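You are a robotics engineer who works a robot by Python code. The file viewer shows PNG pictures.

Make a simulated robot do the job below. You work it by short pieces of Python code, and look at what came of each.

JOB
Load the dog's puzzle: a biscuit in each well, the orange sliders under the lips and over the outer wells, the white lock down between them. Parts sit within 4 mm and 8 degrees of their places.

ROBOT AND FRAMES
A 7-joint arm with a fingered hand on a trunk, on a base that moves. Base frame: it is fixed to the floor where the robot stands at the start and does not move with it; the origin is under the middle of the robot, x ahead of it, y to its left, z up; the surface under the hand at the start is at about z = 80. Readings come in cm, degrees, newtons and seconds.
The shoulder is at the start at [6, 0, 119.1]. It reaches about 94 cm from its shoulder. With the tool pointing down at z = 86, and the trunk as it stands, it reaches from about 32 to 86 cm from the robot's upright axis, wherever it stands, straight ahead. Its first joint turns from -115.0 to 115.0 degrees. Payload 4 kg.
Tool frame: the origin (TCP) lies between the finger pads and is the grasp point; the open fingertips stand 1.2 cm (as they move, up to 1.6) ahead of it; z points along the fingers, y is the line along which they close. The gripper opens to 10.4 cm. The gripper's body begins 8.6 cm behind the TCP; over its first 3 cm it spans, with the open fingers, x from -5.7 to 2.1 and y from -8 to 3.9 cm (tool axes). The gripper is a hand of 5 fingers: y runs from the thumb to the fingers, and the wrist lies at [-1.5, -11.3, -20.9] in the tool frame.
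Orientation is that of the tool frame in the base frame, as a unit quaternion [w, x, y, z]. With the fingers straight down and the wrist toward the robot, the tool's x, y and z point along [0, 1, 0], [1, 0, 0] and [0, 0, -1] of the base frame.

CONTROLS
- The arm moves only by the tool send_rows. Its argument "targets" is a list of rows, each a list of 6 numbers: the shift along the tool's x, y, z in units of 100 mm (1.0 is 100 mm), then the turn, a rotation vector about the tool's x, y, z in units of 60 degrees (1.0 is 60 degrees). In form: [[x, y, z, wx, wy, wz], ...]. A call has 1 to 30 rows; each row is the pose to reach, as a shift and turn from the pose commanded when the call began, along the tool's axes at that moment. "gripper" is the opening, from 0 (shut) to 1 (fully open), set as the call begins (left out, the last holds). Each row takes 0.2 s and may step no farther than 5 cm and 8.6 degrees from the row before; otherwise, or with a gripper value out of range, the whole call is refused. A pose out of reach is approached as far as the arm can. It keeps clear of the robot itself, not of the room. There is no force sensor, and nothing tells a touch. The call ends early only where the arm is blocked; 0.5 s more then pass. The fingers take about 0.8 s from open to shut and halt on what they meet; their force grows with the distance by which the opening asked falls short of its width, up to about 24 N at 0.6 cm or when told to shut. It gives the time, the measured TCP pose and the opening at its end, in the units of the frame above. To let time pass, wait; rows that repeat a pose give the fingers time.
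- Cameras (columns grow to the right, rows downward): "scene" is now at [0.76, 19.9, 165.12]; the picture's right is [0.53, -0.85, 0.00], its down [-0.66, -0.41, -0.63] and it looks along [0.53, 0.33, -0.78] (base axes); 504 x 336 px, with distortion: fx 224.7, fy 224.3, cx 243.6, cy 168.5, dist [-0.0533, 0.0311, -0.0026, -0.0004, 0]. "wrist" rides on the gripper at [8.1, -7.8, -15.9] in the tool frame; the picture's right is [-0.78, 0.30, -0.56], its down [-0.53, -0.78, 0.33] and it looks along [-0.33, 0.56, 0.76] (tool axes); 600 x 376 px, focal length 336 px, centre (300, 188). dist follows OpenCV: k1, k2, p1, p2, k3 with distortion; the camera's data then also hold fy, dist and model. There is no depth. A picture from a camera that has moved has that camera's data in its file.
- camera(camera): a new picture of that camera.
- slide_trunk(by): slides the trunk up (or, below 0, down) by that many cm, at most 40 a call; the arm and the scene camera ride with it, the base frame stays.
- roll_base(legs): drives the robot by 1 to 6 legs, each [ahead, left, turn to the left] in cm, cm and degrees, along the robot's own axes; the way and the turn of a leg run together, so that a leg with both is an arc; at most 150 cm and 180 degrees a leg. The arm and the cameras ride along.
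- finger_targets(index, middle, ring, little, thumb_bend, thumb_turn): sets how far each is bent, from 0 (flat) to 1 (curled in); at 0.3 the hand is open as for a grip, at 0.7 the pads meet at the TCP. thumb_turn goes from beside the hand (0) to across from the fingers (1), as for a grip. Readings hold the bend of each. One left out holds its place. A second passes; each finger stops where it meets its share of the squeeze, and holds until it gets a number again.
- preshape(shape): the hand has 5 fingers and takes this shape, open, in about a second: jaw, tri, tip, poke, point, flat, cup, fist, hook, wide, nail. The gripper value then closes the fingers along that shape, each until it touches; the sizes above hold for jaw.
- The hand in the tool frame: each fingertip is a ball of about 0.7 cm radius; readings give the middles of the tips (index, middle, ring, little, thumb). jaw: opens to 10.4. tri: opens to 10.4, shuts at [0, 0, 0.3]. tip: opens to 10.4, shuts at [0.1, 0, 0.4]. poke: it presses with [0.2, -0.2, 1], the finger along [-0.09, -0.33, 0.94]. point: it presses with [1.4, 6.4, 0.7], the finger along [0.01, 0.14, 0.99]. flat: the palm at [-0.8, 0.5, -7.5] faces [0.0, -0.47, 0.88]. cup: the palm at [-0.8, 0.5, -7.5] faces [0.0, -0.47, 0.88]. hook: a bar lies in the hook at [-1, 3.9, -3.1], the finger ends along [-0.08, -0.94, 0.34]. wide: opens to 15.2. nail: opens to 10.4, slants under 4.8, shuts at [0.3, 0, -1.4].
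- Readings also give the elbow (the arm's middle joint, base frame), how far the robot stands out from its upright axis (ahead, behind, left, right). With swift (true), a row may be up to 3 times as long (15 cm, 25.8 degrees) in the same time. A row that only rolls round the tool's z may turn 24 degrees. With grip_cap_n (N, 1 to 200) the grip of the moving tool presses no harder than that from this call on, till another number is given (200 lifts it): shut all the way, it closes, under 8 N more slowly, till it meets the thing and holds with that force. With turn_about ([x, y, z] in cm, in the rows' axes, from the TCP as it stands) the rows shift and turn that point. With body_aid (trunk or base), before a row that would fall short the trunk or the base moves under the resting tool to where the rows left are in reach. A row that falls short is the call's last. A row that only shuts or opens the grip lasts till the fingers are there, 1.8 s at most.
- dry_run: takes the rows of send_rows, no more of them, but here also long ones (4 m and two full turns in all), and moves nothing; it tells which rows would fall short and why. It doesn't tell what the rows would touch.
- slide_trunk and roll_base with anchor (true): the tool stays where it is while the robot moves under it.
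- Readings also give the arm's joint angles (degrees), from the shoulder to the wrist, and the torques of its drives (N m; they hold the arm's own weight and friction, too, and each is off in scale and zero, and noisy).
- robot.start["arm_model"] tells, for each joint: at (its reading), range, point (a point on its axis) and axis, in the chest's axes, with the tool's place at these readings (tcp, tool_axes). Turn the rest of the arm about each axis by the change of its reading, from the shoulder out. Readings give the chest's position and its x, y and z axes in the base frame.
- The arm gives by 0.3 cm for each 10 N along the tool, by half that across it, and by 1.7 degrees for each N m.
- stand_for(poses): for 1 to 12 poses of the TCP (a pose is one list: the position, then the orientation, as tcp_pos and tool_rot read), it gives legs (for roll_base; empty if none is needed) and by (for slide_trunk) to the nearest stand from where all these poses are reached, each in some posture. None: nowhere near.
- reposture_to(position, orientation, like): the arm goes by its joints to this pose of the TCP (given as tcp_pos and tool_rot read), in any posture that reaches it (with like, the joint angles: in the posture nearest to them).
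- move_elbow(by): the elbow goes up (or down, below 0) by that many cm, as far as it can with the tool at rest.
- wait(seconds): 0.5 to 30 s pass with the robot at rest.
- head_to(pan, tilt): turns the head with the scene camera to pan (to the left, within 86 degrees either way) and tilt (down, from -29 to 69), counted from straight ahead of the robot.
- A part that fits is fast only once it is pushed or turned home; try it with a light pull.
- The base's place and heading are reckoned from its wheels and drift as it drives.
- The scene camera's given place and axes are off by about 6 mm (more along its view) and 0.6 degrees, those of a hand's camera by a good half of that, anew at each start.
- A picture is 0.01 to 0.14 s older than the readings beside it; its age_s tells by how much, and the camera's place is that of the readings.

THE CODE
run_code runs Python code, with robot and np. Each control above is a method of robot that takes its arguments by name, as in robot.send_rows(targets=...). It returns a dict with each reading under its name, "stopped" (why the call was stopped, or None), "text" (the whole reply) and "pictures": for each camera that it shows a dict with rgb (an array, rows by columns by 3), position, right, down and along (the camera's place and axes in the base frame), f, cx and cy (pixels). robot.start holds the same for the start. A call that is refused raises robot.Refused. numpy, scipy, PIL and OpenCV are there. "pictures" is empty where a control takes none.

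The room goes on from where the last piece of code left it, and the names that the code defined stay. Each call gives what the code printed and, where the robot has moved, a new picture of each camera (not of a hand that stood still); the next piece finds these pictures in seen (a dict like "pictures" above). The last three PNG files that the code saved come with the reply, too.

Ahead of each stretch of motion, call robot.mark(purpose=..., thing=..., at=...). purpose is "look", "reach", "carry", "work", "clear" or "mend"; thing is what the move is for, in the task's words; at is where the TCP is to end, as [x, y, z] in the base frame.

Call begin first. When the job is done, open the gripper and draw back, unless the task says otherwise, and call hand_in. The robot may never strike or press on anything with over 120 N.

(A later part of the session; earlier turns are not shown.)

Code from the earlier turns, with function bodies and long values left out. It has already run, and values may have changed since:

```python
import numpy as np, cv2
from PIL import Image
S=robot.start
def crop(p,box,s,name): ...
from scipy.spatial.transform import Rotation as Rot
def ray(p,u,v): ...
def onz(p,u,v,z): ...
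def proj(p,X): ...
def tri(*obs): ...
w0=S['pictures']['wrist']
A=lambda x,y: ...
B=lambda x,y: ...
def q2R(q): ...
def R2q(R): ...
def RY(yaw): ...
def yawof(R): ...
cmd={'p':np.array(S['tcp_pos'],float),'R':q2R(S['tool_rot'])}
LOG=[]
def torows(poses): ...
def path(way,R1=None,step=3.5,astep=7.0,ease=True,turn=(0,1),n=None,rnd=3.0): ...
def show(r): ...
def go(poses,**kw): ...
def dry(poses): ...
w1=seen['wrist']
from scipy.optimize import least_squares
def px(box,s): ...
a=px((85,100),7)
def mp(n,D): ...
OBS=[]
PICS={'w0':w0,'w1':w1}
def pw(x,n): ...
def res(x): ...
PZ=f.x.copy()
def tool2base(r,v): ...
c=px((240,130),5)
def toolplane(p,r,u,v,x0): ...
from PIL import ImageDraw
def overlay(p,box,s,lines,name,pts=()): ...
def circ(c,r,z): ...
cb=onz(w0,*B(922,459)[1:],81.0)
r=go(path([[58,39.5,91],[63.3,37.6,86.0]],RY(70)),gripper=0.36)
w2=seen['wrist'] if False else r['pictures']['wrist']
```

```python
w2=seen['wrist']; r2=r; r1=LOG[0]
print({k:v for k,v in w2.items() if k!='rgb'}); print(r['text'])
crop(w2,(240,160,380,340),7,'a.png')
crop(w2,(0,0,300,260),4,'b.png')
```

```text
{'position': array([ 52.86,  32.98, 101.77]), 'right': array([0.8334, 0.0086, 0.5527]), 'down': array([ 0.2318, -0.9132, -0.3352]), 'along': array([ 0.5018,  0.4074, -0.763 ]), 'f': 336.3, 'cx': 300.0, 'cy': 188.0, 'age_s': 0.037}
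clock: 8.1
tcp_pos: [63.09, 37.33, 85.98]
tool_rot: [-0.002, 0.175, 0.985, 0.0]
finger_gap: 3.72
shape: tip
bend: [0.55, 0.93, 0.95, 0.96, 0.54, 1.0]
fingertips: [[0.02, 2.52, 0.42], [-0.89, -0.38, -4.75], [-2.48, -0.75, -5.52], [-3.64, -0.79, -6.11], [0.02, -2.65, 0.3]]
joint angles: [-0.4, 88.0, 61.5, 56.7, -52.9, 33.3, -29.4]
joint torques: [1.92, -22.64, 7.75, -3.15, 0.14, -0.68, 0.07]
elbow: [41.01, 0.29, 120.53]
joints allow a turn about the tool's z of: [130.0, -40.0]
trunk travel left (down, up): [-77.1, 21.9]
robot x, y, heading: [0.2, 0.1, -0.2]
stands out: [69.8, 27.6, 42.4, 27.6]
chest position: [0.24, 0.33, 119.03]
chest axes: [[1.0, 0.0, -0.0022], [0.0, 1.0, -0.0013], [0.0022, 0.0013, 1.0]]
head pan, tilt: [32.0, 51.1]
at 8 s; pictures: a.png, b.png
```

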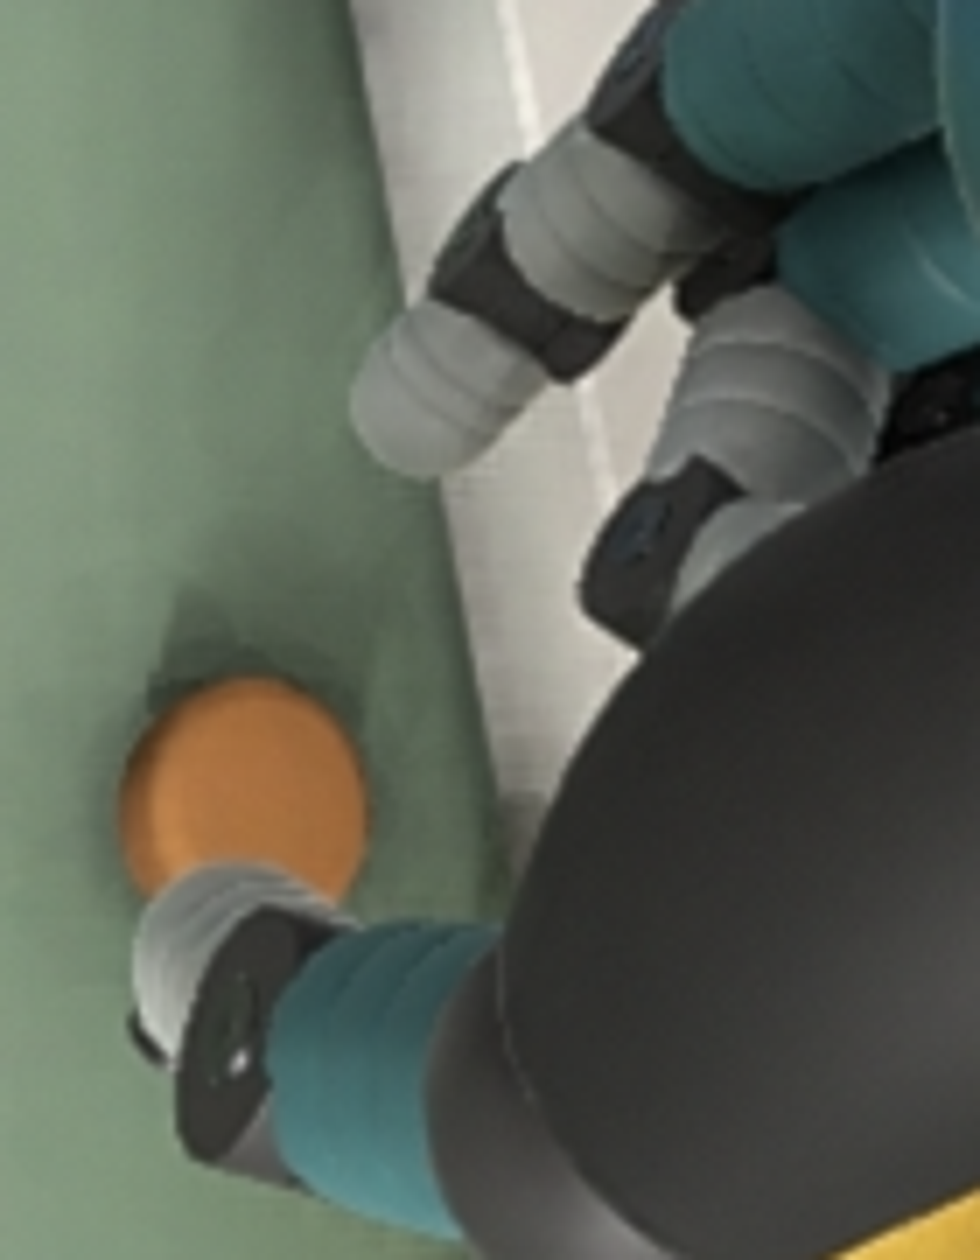

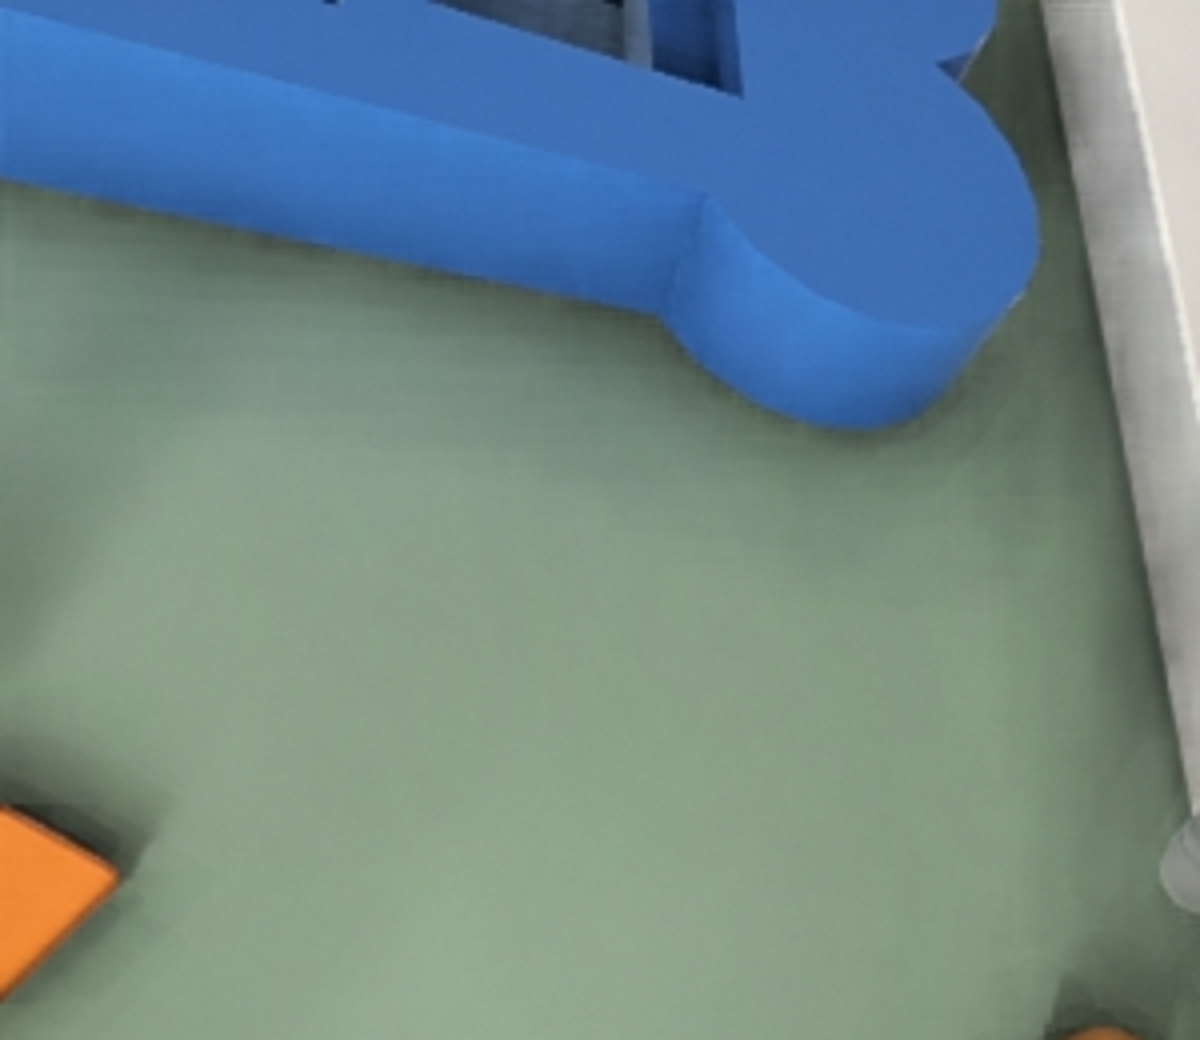

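```python
PICS['w2']=w2; RD={'w0':S,'w1':r1,'w2':r2}
a2=px((240,160),7); b2=px((0,0),4); Bp=px((170,20),5)
OBS.append(('w2',('end',1,-1),b2(743,98)))
FREE=[('w0','fnotch',Bp(517,180)),('w1','fnotch',a(1333,93)),('w2','fnotch',b2(938,63)),
      ('w0','b1',px((340,98),30)(445,412)),('w2','b1',a2(259,792))]
TIPS=[('w1',r1['fingertips'][0],c(385,388)),('w1',r1['fingertips'][4],c(260,800)),('w2',r2['fingertips'][0],a2(423,406)),('w2',r2['fingertips'][4],a2(216,972))]
def corr(p,he,dp=None):
    M=np.array([p['right'],p['down'],p['along']]).T
    U,_,Vt=np.linalg.svd(M);M=U@Vt
    pos=np.array(p['position'])+M@he[:3]; M=M@Rot.from_rotvec(he[3:6],degrees=True).as_matrix()
    if dp is not None: pos=pos+dp[:3]; M=Rot.from_rotvec(dp[3:],degrees=True).as_matrix()@M
    q=dict(p);q.update(position=pos,right=M[:,0],down=M[:,1],along=M[:,2]);return q
FP0={'fnotch':[59,56,83.1],'b1':[64,37.6,81]}
def bundle(verbose=True):
    global PZ,HE,CP,FP
    ks=list(PICS);fs=list(FP0)
    def un(x):
        return x[:12],x[12:18],{k:x[18+6*i:24+6*i] for i,k in enumerate(ks)},{n:x[18+6*len(ks)+3*i:21+6*len(ks)+3*i] for i,n in enumerate(fs)}
    def rs(x):
        pz,he,dp,fp=un(x);C={k:corr(PICS[k],he,dp[k]) for k in ks}
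        o=[(proj(C[k],pw(pz,n))[0]-uv)/0.4 for k,n,uv in OBS]
        o+=[(proj(C[k],fp[n])[0]-uv)/0.6 for k,n,uv in FREE]
        o+=[(proj(corr(PICS[k],he),tool2base(RD[k],t))[0]-uv)/1.5 for k,t,uv in TIPS]
        o+=[he[:3]/0.3,he[3:]/0.35]+[np.r_[dp[k][:3]/0.06,dp[k][3:]/0.12] for k in ks]
        return np.concatenate(o)
    f=least_squares(rs,np.r_[PZ,np.zeros(6+6*len(ks)),np.concatenate([FP0[n] for n in fs])])
    PZ,HE,dp,FP=un(f.x);CP={k:corr(PICS[k],HE,dp[k]) for k in ks}
    sd=np.sqrt(np.diag(np.linalg.inv(f.jac.T@f.jac)))
    print('PZ',PZ.round(2),'\nsd',sd[:12].round(2),'\nHE',HE.round(2),sd[12:18].round(2),'rms',np.sqrt(np.mean(f.fun**2)).round(2))
    print({n:v.round(2).tolist() for n,v in FP.items()})
    if verbose:
        print({k:v.round(2).tolist() for k,v in dp.items()})
        n0=2*len(OBS);print('free',f.fun[n0:n0+2*len(FREE)].round(1),'tips',f.fun[n0+2*len(FREE):n0+2*len(FREE)+2*len(TIPS)].round(1))
bundle()
C=CP['w2']
top=onz(C,*b2(707,192),PZ[2]);print('junction',top)
for z in (79.6,79.8,80,80.2): print(z,proj(C,[top[0],top[1],z]),b2(660,316))
print('ledge',onz(C,*a2(350,0),80),onz(C,*a2(497,800),80),onz(C,*a2(498,0),82.5),onz(C,*a2(610,500),82.5))
cb=FP['b1']
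overlay(C,(245,245,305,305),16,[(circ(cb,1.2,cb[2]),'cyan'),(circ(cb,1.2,cb[2]-1),'red')],'a.png')
```

```text
PZ [46.28 53.07 83.56 12.85 17.88  4.7   6.09  5.88  6.01  3.46  1.11  1.64] 
sd [0.1  0.09 0.19 0.24 0.06 0.03 0.03 0.04 0.02 0.02 0.03 0.06] 
HE [ 0.36  0.16 -0.07  0.33 -0.06  0.04] [0.08 0.09 0.2  0.18 0.2  0.23] rms 0.54
{'fnotch': [58.83, 55.92, 83.6], 'b1': [65.02, 37.11, 80.92]}
{'w0': [0.01, -0.01, 0.0, -0.03, -0.02, 0.01], 'w1': [-0.0, 0.02, 0.02, 0.1, -0.02, 0.01], 'w2': [-0.01, -0.02, -0.02, -0.05, 0.02, 0.01]}
free [-0.2  0.3  0.4 -0.4 -0.2  0.1 -0.  -0.1 -0.   0. ] tips [-0.1  0.2 -0.5  0.7 -0.  -0.   1.2 -0.5]
junction [55.27130921 50.412877   83.56002572]
79.6 [[162.13363748  82.16201943]] (164.625, 78.625)
79.8 [[162.77108248  80.61613853]] (164.625, 78.625)
80 [[163.41628773  79.05143809]] (164.625, 78.625)
80.2 [[164.06939582  77.46757232]] (164.625, 78.625)
ledge [66.41288881 47.08191352 80.        ] [68.59716755 37.53561494 80.        ] [66.89546754 46.08238536 82.5       ] [68.35061909 40.35450578 82.5       ]
at 8 s; pictures: a.png
```

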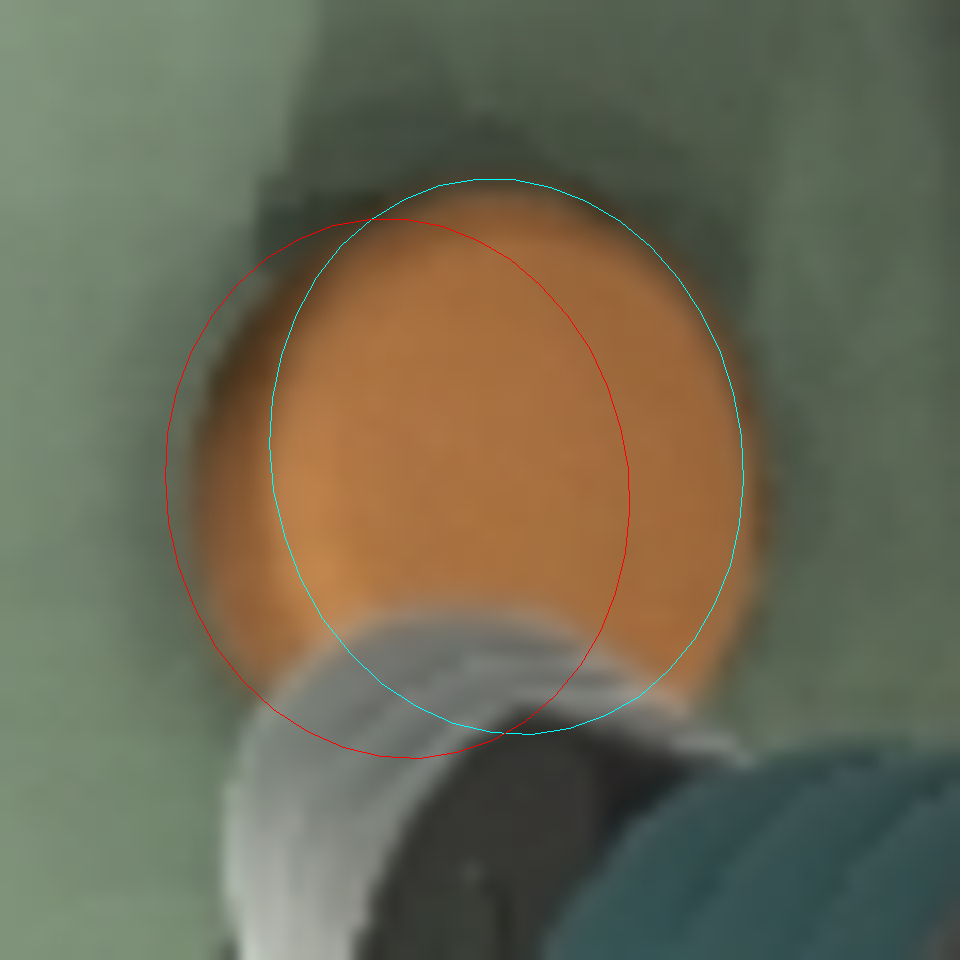

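```python
def off(r=None):
    r=r or LOG[-1]; return np.array(r['tcp_pos'])-cmd['p']
robot.mark(purpose='reach',thing='first biscuit',at=[65.0,37.1,81.2])
o=off(); T=np.array([65.02,37.1,81.2])
r=go(path([T+[0,0,2.3]-o,T-o],step=1.3,rnd=1.2))
def snap(name,box=(230,170,370,330),s=7):
    p=robot.camera(camera='wrist')['pictures']['wrist']; crop(p,box,s,name); return p
w3=snap('a.png'); r3=r
```

```text
t 9.9 stop None tcp [65.16, 37.39, 81.26] yaw 69.9 z [-0.004  0.001 -1.   ] cmd [65.23 37.37 81.22] gap 3.72
 tips [[0.02, 2.52, 0.42], [-0.89, -0.38, -4.75], [-2.48, -0.75, -5.52], [-3.64, -0.79, -6.11], [0.02, -2.65, 0.3]] 
 q [-3.5, 95.4, 63.5, 46.0, -51.0, 34.7, -37.8] tau [2.51, -22.47, 5.39, -1.6, 0.19, -0.72, 0.11] chest [0.23, 0.32, 119.04]
at 10 s; pictures: scene, wrist, a.png
```

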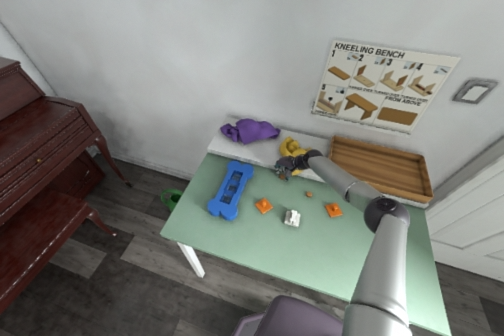

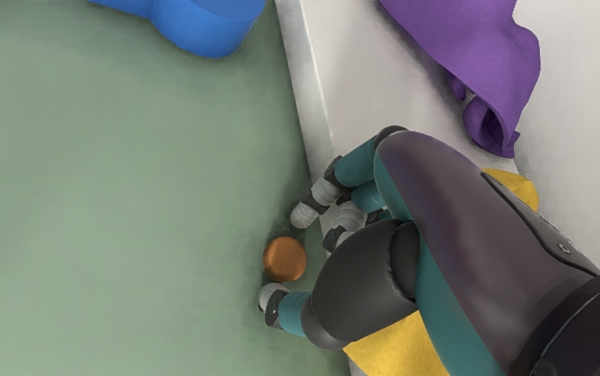

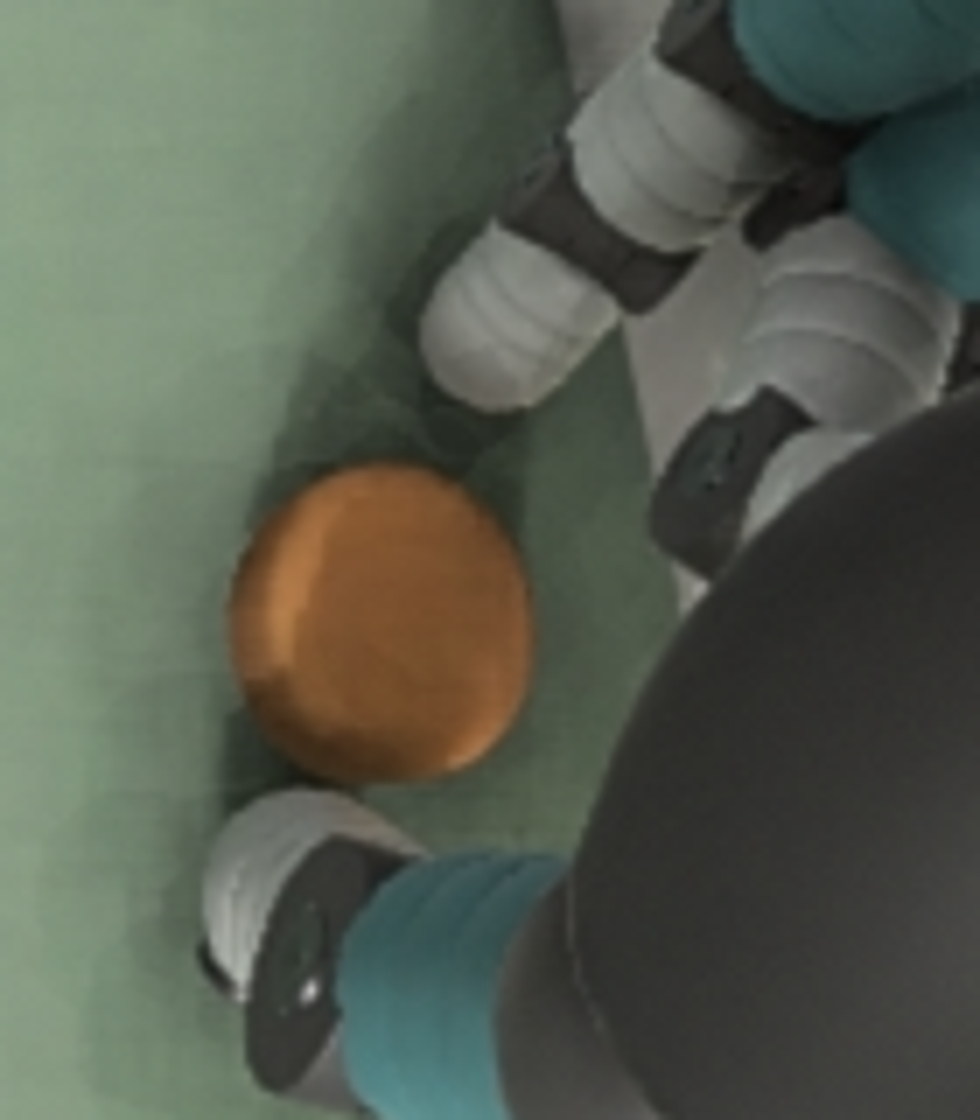

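```python
def sil_fit(C,box,x0,rad=None,verbose=True):
    pass
a3=px((230,170),7)
C3=corr(w3,HE)
print(tri((C3,*a3(398,617)),(CP['w2'],*px((245,245),16)(520,462)),(CP['w0'],*px((340,98),30)(445,412))))
for z in (80.9,81.0,81.1): print(onz(C3,*a3(398,617),z),onz(CP['w2'],*px((245,245),16)(520,462),z))
cb=onz(C3,*a3(398,617),81.0)
overlay(C3,(250,195,330,315),10,[(circ(cb,1.0,81),'cyan'),(circ(cb,1.2,80.8),'yellow'),(circ(cb,1.2,80.25),'red')],'a.png',[(tool2base(r3,r3['fingertips'][0]),'red'),(tool2base(r3,r3['fingertips'][4]),'red')])
```

```text
(array([65.15, 37.01, 80.76]), [0.11, 0.09, 0.04])
[65.03435101 36.86482021 80.9       ] [65.0686251  37.06887567 80.9       ]
[64.97416464 36.8387866  81.        ] [65.01200479 37.04855809 81.        ]
[64.91397827 36.812753   81.1       ] [64.95538449 37.02824052 81.1       ]
at 10 s; pictures: a.png
```

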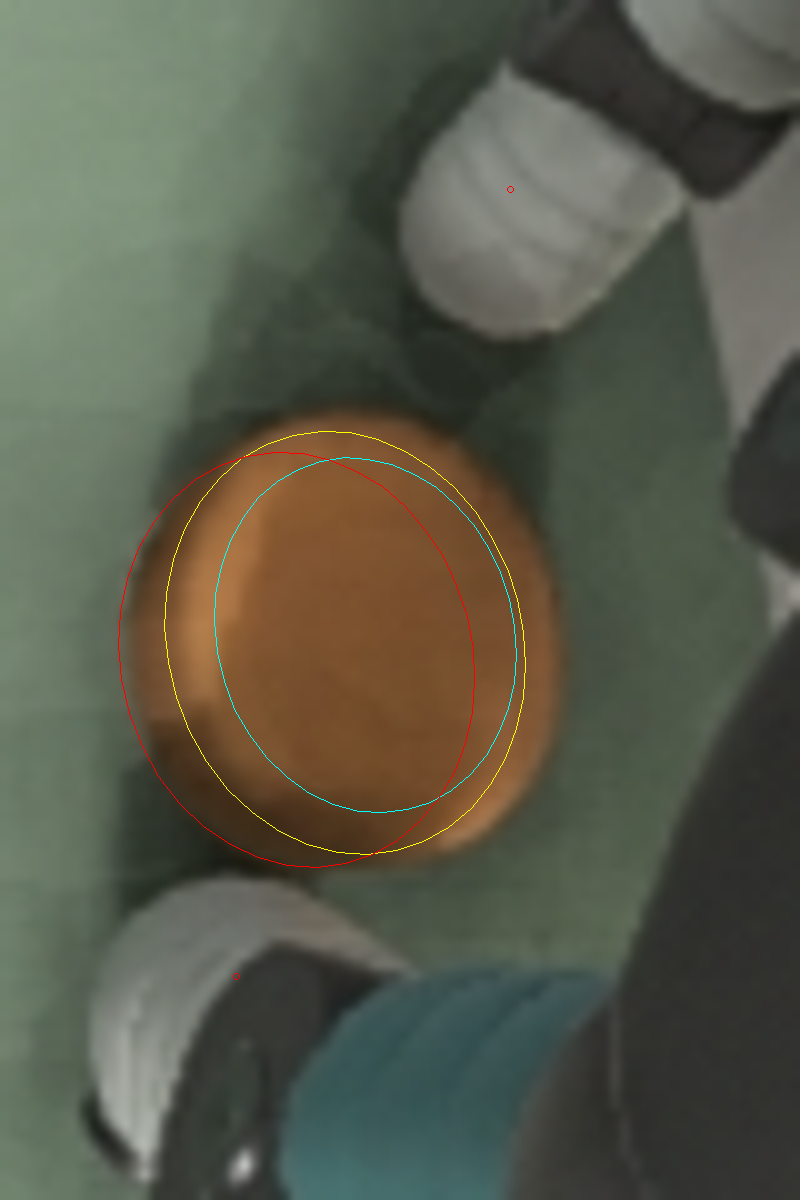

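```python
k=robot.camera(camera='wrist'); print(k['text']); print({a:b for a,b in w3.items() if a!='rgb'}); print({a:b for a,b in k['pictures']['wrist'].items() if a!='rgb'})
def cam2tool(p):
    # nominal camera pose in tool frame from start
    Rt0=q2R(S['tool_rot']);M0=np.array([w0['right'],w0['down'],w0['along']]).T
    Rc=Rot.from_matrix(Rt0.inv().as_matrix()@M0); tc=Rt0.inv().apply(w0['position']-np.array(S['tcp_pos']))
    Rt=Rot.from_matrix(np.array([p['right'],p['down'],p['along']]).T)*Rc.inv()
    return p['position']-Rt.apply(tc),Rt
for p in (w0,w1,w2,w3): t,R=cam2tool(p); print(t.round(2),round(yawof(R),2),R.apply([0,0,1]).round(4))
```

```text
taken
{'position': array([54.87, 32.77, 97.09]), 'right': array([0.8333, 0.0099, 0.5528]), 'down': array([ 0.2324, -0.9135, -0.3338]), 'along': array([ 0.5017,  0.4066, -0.7635]), 'f': 336.3, 'cx': 300.0, 'cy': 188.0, 'age_s': 0.044}
{'position': array([54.87, 32.77, 97.09]), 'right': array([0.8333, 0.0099, 0.5528]), 'down': array([ 0.2324, -0.9135, -0.3338]), 'along': array([ 0.5017,  0.4066, -0.7635]), 'f': 336.3, 'cx': 300.0, 'cy': 188.0, 'age_s': 0.044}
[ 21.38  51.13 103.87] 0.0 [ 0.     -0.0028 -1.    ]
[42.1  44.86 95.9 ] 27.8 [ 0.0015 -0.0022 -1.    ]
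[63.19 37.45 85.98] 69.81 [-0.0026  0.0016 -1.    ]
[65.2  37.22 81.29] 69.85 [-2.4e-03  1.0e-04 -1.0e+00]
at 10 s; pictures: none, as the robot has not moved
```

```python
def tool2base(p,v):
    t,R=cam2tool(p); return t+R.apply(v)
def base2tool(p,X):
    t,R=cam2tool(p); return R.inv().apply(np.array(X)-t)
RD=PICS
PICS['w3']=w3
FREE=[f for f in FREE if f[1]!='b1']+[('w0','b1',px((340,98),30)(440,418)),('w2','b1',px((245,245),16)(525,462)),('w3','b1',px((250,195),10)(383,625))]
bundle()
from scipy.spatial import ConvexHull
def biscuit_pts(c,R,H,b,z0):
    t=np.linspace(0,2*np.pi,48,endpoint=False);o=[]
    for ph in np.linspace(0,np.pi/2,4):
        rr=R-b+b*np.cos(ph)
        for z in (z0+H-b+b*np.sin(ph),z0+b-b*np.sin(ph)): o.append(np.c_[c[0]+rr*np.cos(t),c[1]+rr*np.sin(t),np.full(48,z)])
    return np.vstack(o)
def hull_dist(uv,P):
    h=ConvexHull(uv); return (P@h.equations[:,:2].T+h.equations[:,2]).max(1)
def orange_edge(p,seed,win=40,thr=None):
    u,v=map(int,seed);x0,y0=max(u-win,0),max(v-win,0)
    im=p['rgb'][y0:v+win,x0:u+win].astype(np.float32); s=4
    im=cv2.resize(im,None,fx=s,fy=s,interpolation=cv2.INTER_CUBIC)
    f=(im[...,0]-im[...,1])/(im[...,0]+im[...,1]+20)
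    m=(f>(thr or 0.07)).astype(np.uint8)
    n,lab=cv2.connectedComponents(m); l=lab[int((v-y0)*s),int((u-x0)*s)]
    cs,_=cv2.findContours((lab==l).astype(np.uint8),cv2.RETR_EXTERNAL,cv2.CHAIN_APPROX_NONE)
    c=max(cs,key=len)[::4,0].astype(float); return (c+.5)/s-.5+[x0,y0]
E3=orange_edge(w3,(287,258)); E2=orange_edge(w2,(276,272)); E0=orange_edge(w0,(354,112),12)
for z0 in (79.8,80,80.2):
    def rs(x): return np.concatenate([hull_dist(proj(CP[k],biscuit_pts(x[:2],x[2],x[3],0.25,z0)),E) for k,E in (('w3',E3),('w2',E2),('w0',E0))])
    f=least_squares(rs,[65,37,1.2,1.0],loss='cauchy',f_scale=0.4); print(z0,f.x.round(2),round(f.cost,2))
    def rs(x): return hull_dist(proj(corr(w3,HE),biscuit_pts(x[:2],x[2],x[3],0.25,z0)),E3)
    f=least_squares(rs,[65,37,1.2,1.0],loss='cauchy',f_scale=0.4); print('  w3',f.x.round(2),round(f.cost,2),base2tool(w3,[*f.x[:2],z0+.5]).round(2))
```

```text
PZ [46.34 53.09 83.54 12.86 17.88  4.7   6.09  5.88  6.01  3.46  1.11  1.64] 
sd [0.1  0.09 0.18 0.24 0.06 0.03 0.03 0.03 0.02 0.02 0.03 0.06] 
HE [ 0.38  0.11 -0.01  0.33 -0.07  0.03] [0.08 0.09 0.2  0.17 0.2  0.23] rms 0.58
{'fnotch': [58.9, 55.94, 83.58], 'b1': [65.24, 37.09, 80.74]}
{'w0': [0.01, -0.0, -0.0, -0.01, -0.01, 0.03], 'w1': [-0.0, 0.02, 0.01, 0.09, -0.01, 0.01], 'w2': [0.0, -0.05, -0.02, -0.09, 0.0, -0.04], 'w3': [-0.01, 0.04, 0.0, 0.04, 0.01, 0.03]}
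free [-0.2  0.3  0.4 -0.4 -0.2  0.1 -0.1 -0.4 -0.   0.5 -0.1 -0.3] tips [-0.7  0.5 -1.1  1.2  0.6 -0.4  1.9 -1.1]
79.8 [65.28 37.08  1.3   1.01] 19.59
  w3 [65.32 37.04  1.32  0.95] 4.16 [-0.18 -0.13  0.99]
80 [65.19 37.04  1.3   0.95] 18.54
  w3 [65.2  36.99  1.31  0.94] 4.16 [-0.09 -0.22  0.79]
80.2 [65.08 37.    1.3   0.91] 20.7
  w3 [65.09 36.94  1.29  0.93] 4.17 [ 0.   -0.31  0.59]
at 10 s; pictures: none, as the robot has not moved
```

```python
def rel(d,R=None): return cmd['p']+cmd['R'].apply(d)
r=go([(rel([-0.1,-0.12,0.28]),cmd['R'])])
w4=snap('a.png'); print(cam2tool(w4)[0].round(2))
```

```text
t 10.6 stop None tcp [65.25, 37.25, 81.07] yaw 69.9 z [-0.004  0.003 -1.   ] cmd [65.28 37.22 80.94] gap 3.88
 tips [[0.02, 2.52, 0.42], [-0.89, -0.38, -4.75], [-2.48, -0.75, -5.52], [-3.64, -0.79, -6.11], [0.02, -2.65, 0.3]] 
 q [-3.4, 95.7, 63.8, 45.6, -50.9, 34.8, -38.5] tau [3.0, -20.45, 5.3, -2.41, -0.13, -0.65, -0.07] chest [0.19, 0.32, 119.04]
[65.28 37.22 81.38]
at 11 s; pictures: scene, wrist, a.png
```

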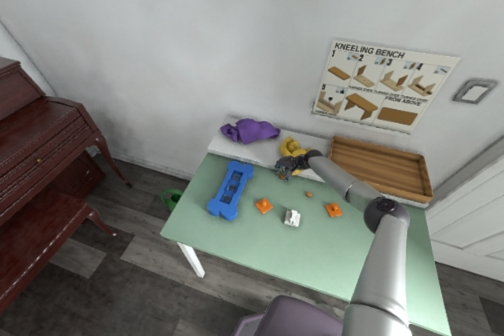

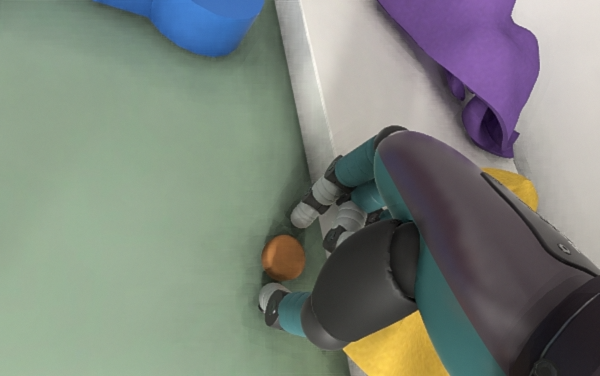

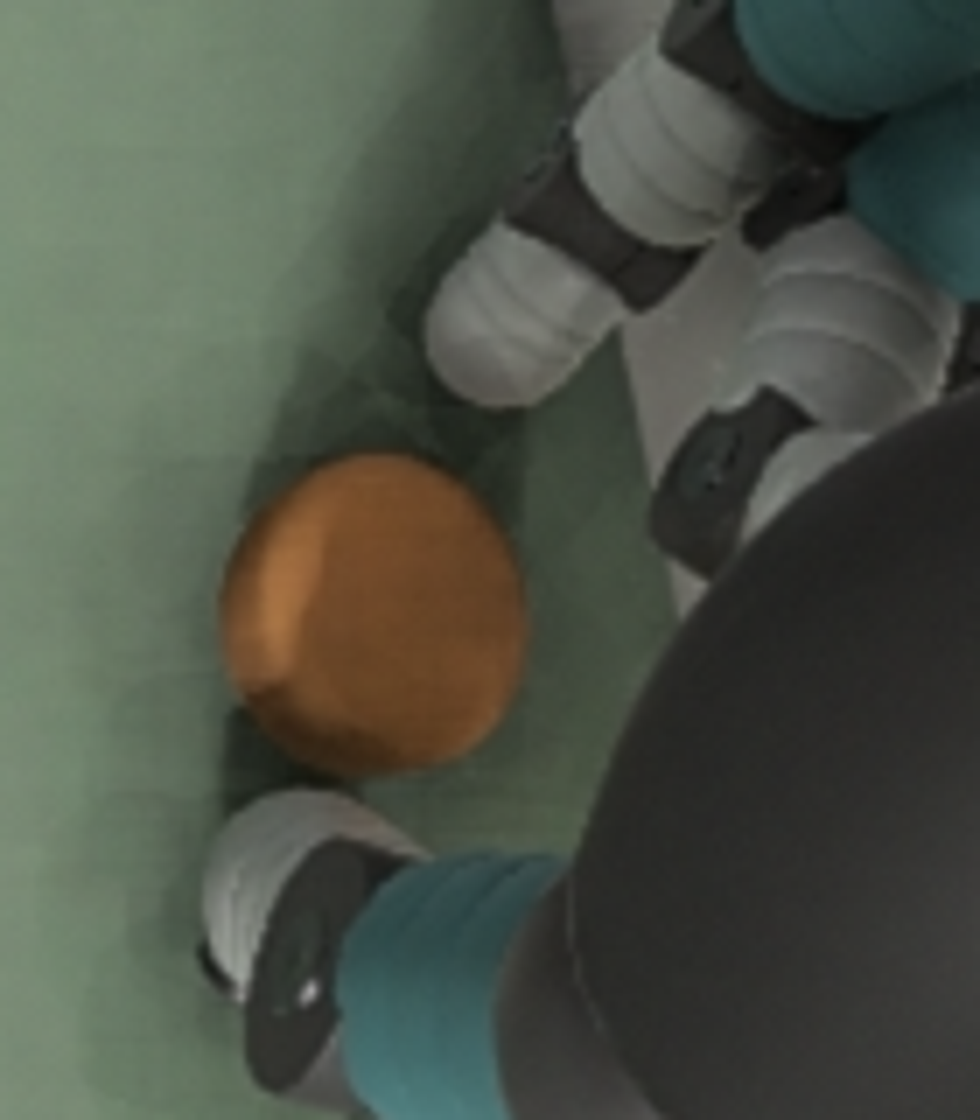

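```python
r=go([(rel([0,0,-0.08]),cmd['R'])]*2,gripper=0,grip_cap_n=6)
w5=snap('a.png')
```

```text
t 11.7 stop None tcp [65.36, 37.26, 81.27] yaw 69.9 z [-0.003  0.005 -1.   ] cmd [65.28 37.22 81.02] gap 2.08
 tips [[-0.01, 1.84, 0.42], [-0.89, -0.38, -4.75], [-2.48, -0.75, -5.52], [-3.64, -0.79, -6.11], [0.02, -2.04, 0.27]] 
 q [-3.4, 95.5, 63.6, 45.9, -50.9, 34.6, -38.1] tau [3.22, -20.55, 4.84, -1.97, 0.02, -0.09, 0.17] chest [0.22, 0.32, 119.03]
at 12 s; pictures: scene, wrist, a.png
```

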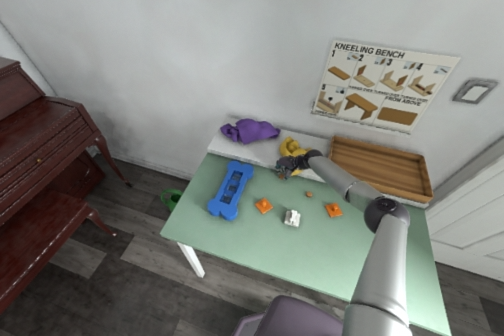

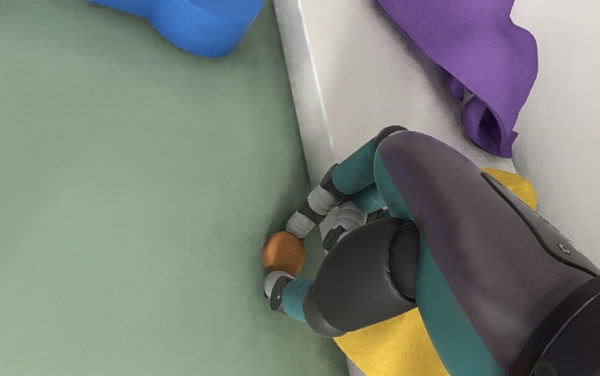

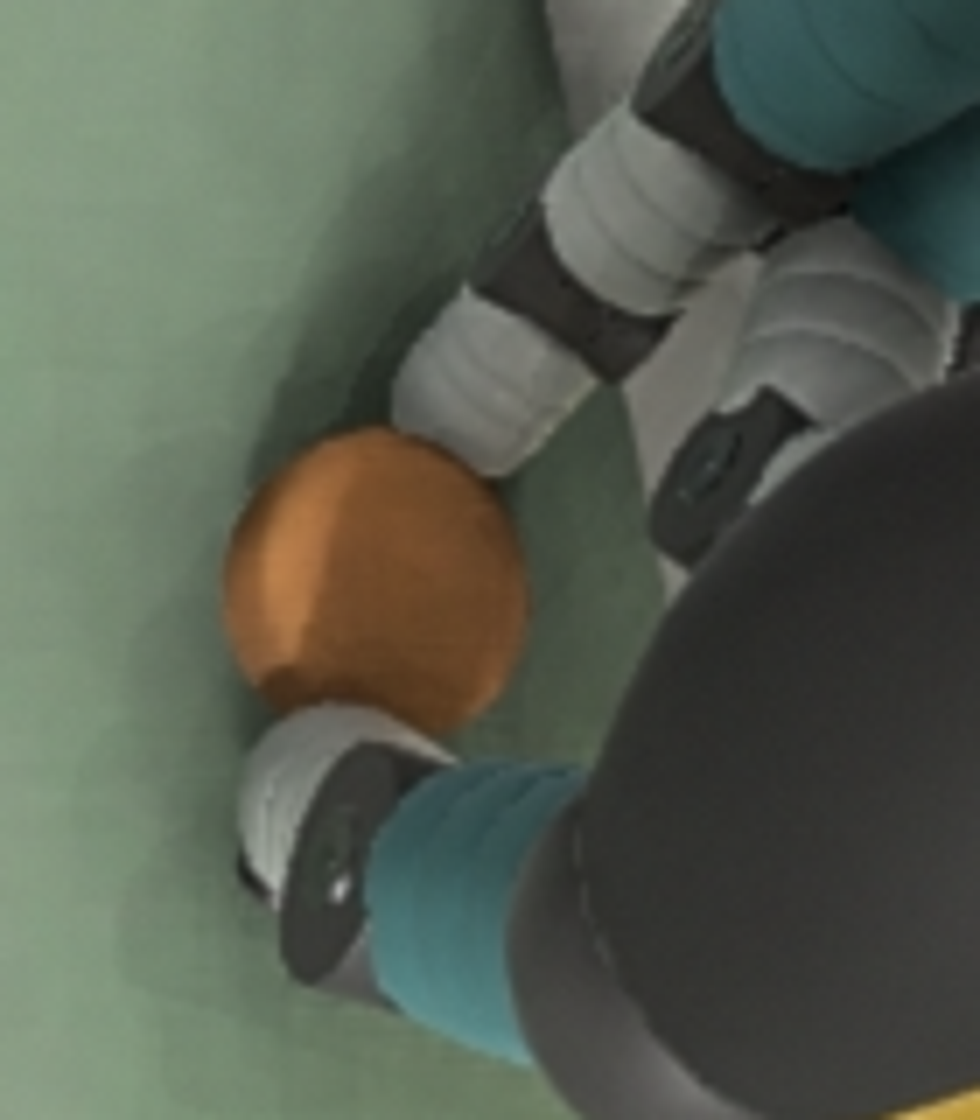

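```python
def well(i,z=None):
    p=pw(PZ,('well',0,0,i)); 
    if z is not None: p[2]=z
    return p
robot.mark(purpose='carry',thing='first biscuit',at=[float(x) for x in well(1,83.8)])
r=go([(cmd['p']+[0,0,h],cmd['R']) for h in (0.5,1.3,2.2,3.2)])
w6=snap('a.png')
```

```text
t 13.1 stop None tcp [65.36, 37.24, 84.1] yaw 69.7 z [-0.004 -0.001 -1.   ] cmd [65.28 37.22 84.22] gap 0.23
 tips [[0.02, 0.78, 0.48], [-0.79, -0.43, -4.82], [-2.5, -0.7, -5.66], [-3.64, -0.79, -6.11], [0.0, -1.16, 0.32]] 
 q [-2.2, 92.5, 64.3, 48.5, -52.2, 36.2, -35.3] tau [2.38, -22.56, 7.04, -1.78, 0.31, -0.75, 0.1] chest [0.23, 0.11, 119.16]
at 13 s; pictures: scene, wrist, a.png
```

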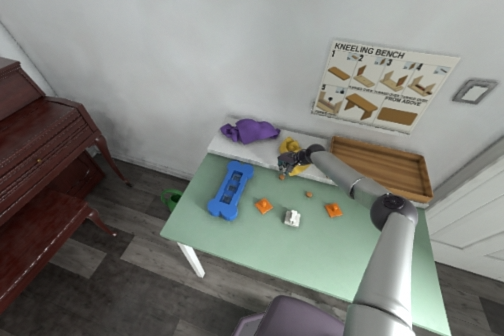

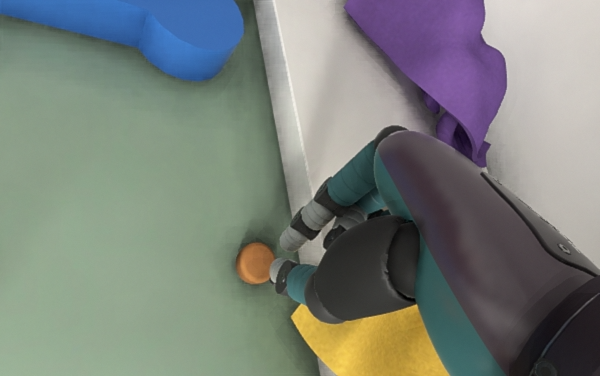

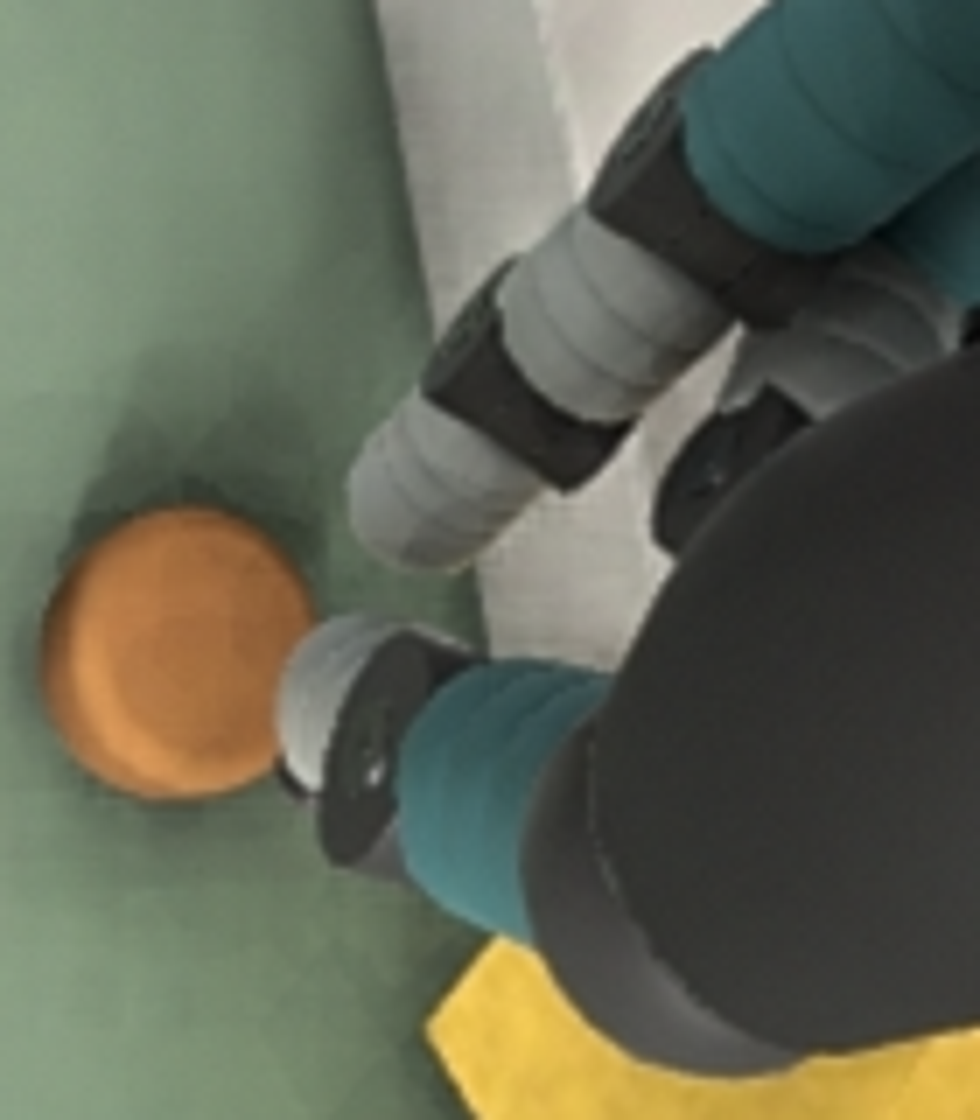

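```python
Z0=80.0
def fit_biscuit(p,seed,z0=Z0,free=False,win=40,name=None):
    C=corr(p,HE);E=orange_edge(p,seed,win);c0=onz(C,*seed,z0+.5)
    def rs(x): return hull_dist(proj(C,biscuit_pts(x[:2],*(x[2:5] if free else (1.3,0.93,0.25)),z0)),E)
    f=least_squares(rs,np.r_[c0[:2],[1.3,.95,.25] if free else []],loss='cauchy',f_scale=0.4)
    X=np.r_[f.x[:2],z0+.45]; print('biscuit',f.x.round(2),'cost',round(f.cost,1),'n',len(E),'tool',base2tool(p,X).round(2),'tcp',cam2tool(p)[0].round(2)); return X
X=fit_biscuit(w6,(256,263),free=True);X=fit_biscuit(w6,(256,263))
C6=corr(w6,HE)
print('cloth',tri((C6,*a3(425,1025)),(CP['w2'],321,351),(corr(w5,HE),333,338),(CP['w0'],*Bp(990,470))))
def toolplane(p,u,v,x0):
    o,d=ray(corr(p,HE),u,v);t,R=cam2tool(p);o=R.inv().apply(o-t);d=R.inv().apply(d)
    return (o+d*(x0-o[0])/d[0]).round(2)
for n,xy,x0 in [('idx tip',(385,388),0.16),('nail',(332,425),0.16),('DIP',(405,240),0.9),('PIP',(540,65),1.0),('th tip',(260,800),0.16),('th nail',(182,775),0.16),('th IP',(150,1010),1.0),('mid DIP',(453,525),-0.2),('mid PIP',(530,315),-0.2),('ring PIP',(665,440),-1.9)]:
    print(n,toolplane(w1,*c(*xy),x0))
print('ledge',onz(C6,*a3(375,0),80),onz(C6,*a3(490,640),80),[onz(C6,*a3(540,20),z).round(2) for z in (82.5,83)])
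crop(w1,(255,185,345,335),8,'a.png')
```

```text
biscuit [65.08 37.17  1.32  0.71  0.11] cost 9.2 n 119 tool [ 0.28 -0.09  3.86] tcp [65.38 37.16 84.31]
biscuit [65.02 37.14] cost 10.4 n 119 tool [ 0.32 -0.14  3.86] tcp [65.38 37.16 84.31]
cloth (array([68.85, 33.08, 79.99]), [1.21, 1.14, 0.38, 0.33])
idx tip [ 0.16  2.51 -1.41]
nail [ 0.16  2.32 -0.43]
DIP [ 0.9   3.88 -2.13]
PIP [ 1.    5.45 -4.06]
th tip [ 0.16 -2.54 -1.65]
th nail [ 0.16 -2.04  0.2 ]
th IP [ 1.   -4.89 -2.53]
mid DIP [-0.2   0.42 -3.06]
mid PIP [-0.2   3.   -3.38]
ring PIP [-1.9   2.22 -3.93]
ledge [67.10396776 44.74344075 80.        ] [68.72689788 37.79807384 80.        ] [array([67.62, 43.6 , 82.5 ]), array([67.28, 43.29, 83.  ])]
at 13 s; pictures: a.png
```

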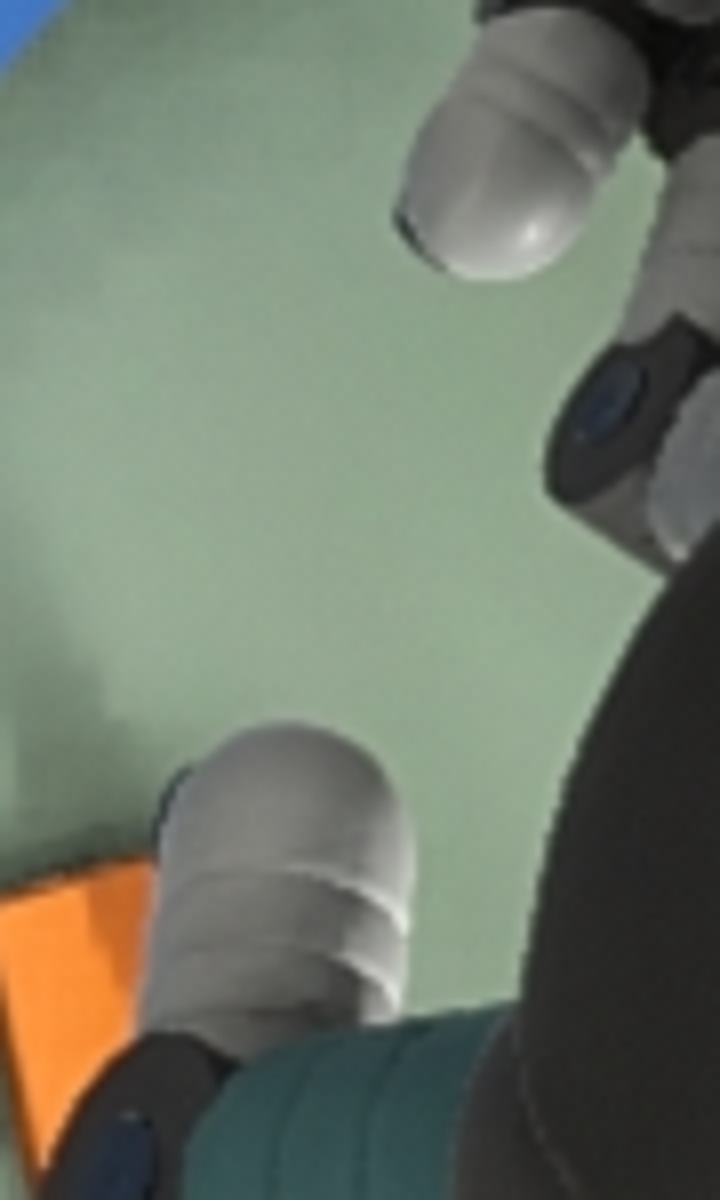

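```python
b1=np.array([65.05,37.15,80.42])
Rg=RY(88)*Rot.from_euler('y',-7,degrees=True)
PN=np.array([0.2,-0.03,-0.95])
Tg=b1-Rg.apply(PN); print(Tg,Rg.apply([0,0,1]))
robot.mark(purpose='mend',thing='first biscuit',at=[float(x) for x in Tg])
r=go(path([Tg+[-0.2,0,6]],Rg),gripper=0.6)
r=robot.preshape(shape='nail')
r=go([(Tg+[-0.2*h/6,0,h],Rg) for h in (5.8,5.3,4.5,3.4,2.3,1.4,0.9)],gripper=0.37)
w7=snap('a.png')
X=fit_biscuit(w7,(295,250))
```

```text
[65.36514064 37.16901333 79.50145502] [ 0.1217951  -0.00425318 -0.99254615]
t 14.9 stop None tcp [65.26, 37.14, 85.57] yaw 87.9 z [ 0.124 -0.002 -0.992] cmd [65.17 37.17 85.5 ] gap 6.19
 tips [[0.08, 3.79, 0.41], [-0.77, -0.38, -4.7], [-2.5, -0.7, -5.66], [-3.64, -0.79, -6.11], [0.02, -3.84, 0.3]] 
 q [-1.4, 93.8, 70.1, 47.3, -51.6, 42.6, -58.0] tau [3.39, -22.26, 6.24, -1.06, 0.2, -0.71, 0.12] chest [0.23, 0.11, 119.16]
t 17.7 stop None tcp [65.25, 37.23, 80.33] yaw 87.9 z [ 0.124 -0.004 -0.992] cmd [65.34 37.17 80.4 ] gap 3.82
 tips [[0.16, 2.61, -1.43], [-0.95, -0.4, -4.69], [-2.56, -0.67, -5.6], [-3.57, -0.81, -6.09], [0.2, -2.7, -1.59]] 
 q [-3.7, 100.3, 72.2, 41.1, -53.1, 41.8, -62.7] tau [1.89, -21.82, 6.03, -1.42, 0.29, -0.79, 0.07] chest [0.28, 0.26, 119.37]
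biscuit [64.86 37.2 ] cost 8.3 n 133 tool [ 0.39  0.07 -0.05] tcp [65.25 37.12 80.44]
at 18 s; pictures: scene, wrist, a.png
```

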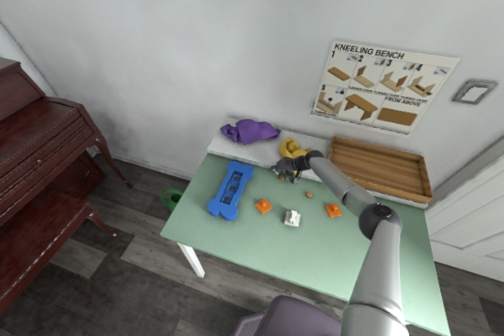

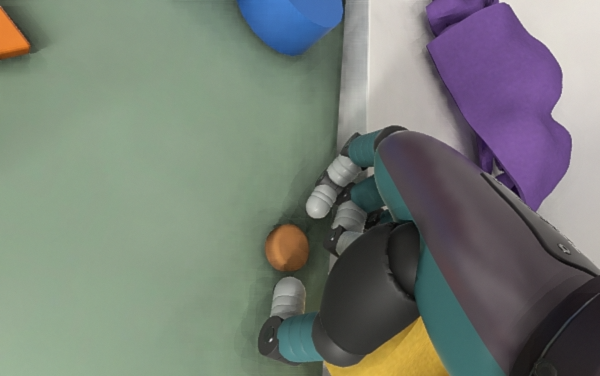

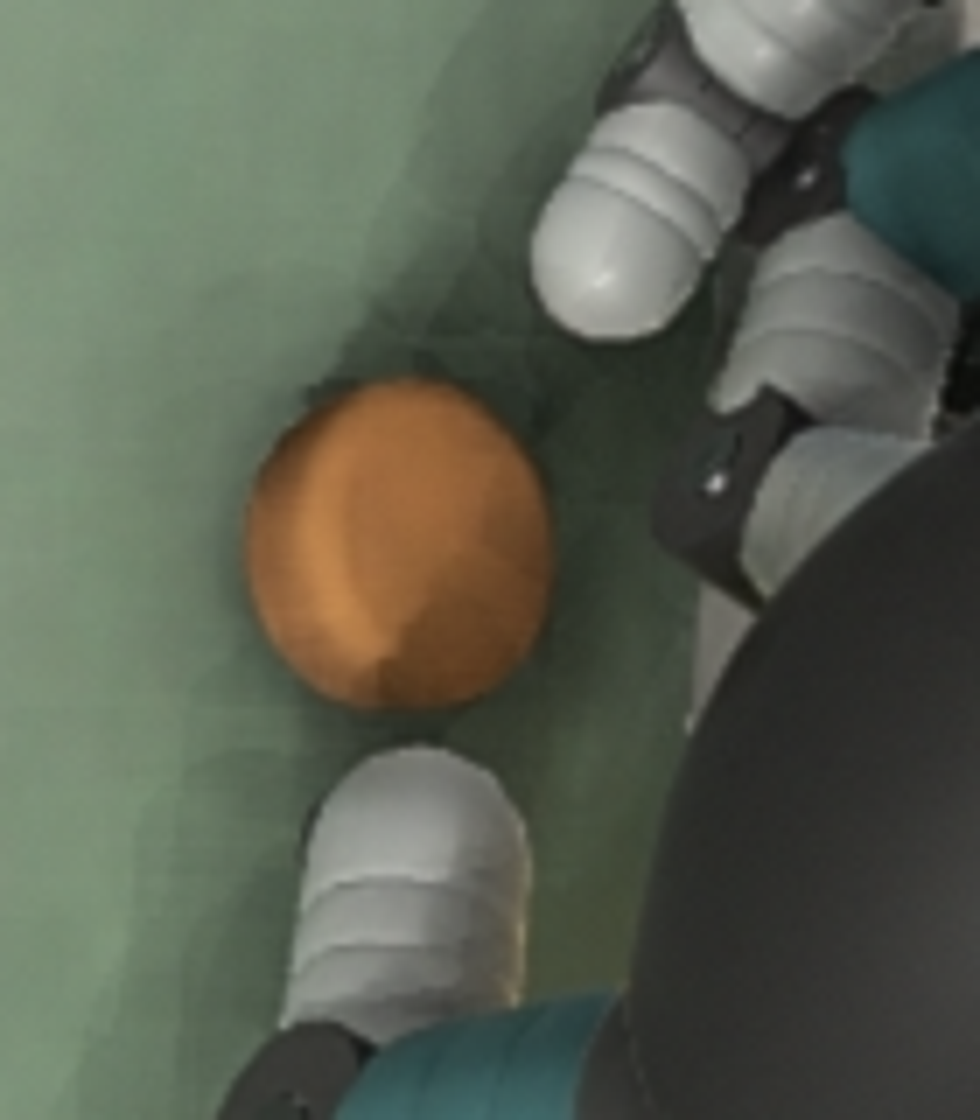

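```python
p=rel([0.08,0.1,0])
r=go([(p+[0,0,-0.55],Rg),(p+[0,0,-0.95],Rg)])
w8=snap('a.png'); X=fit_biscuit(w8,(297,246))
```

```text
t 18.9 stop None tcp [65.42, 37.28, 79.8] yaw 87.9 z [ 0.134  0.007 -0.991] cmd [65.26 37.27 79.44] gap 3.82
 tips [[0.16, 2.61, -1.43], [-0.95, -0.4, -4.69], [-2.56, -0.67, -5.6], [-3.7, -0.83, -6.02], [0.01, -2.68, -1.49]] 
 q [-3.9, 101.1, 72.2, 40.7, -52.9, 40.6, -63.6] tau [1.97, -17.5, 2.55, -0.17, -0.07, 0.23, 0.16] chest [0.22, 0.08, 119.28]
biscuit [65.1  37.29] cost 11.8 n 136 tool [ 0.22 -0.03 -0.52] tcp [65.38 37.31 79.96]
at 19 s; pictures: scene, wrist, a.png
```

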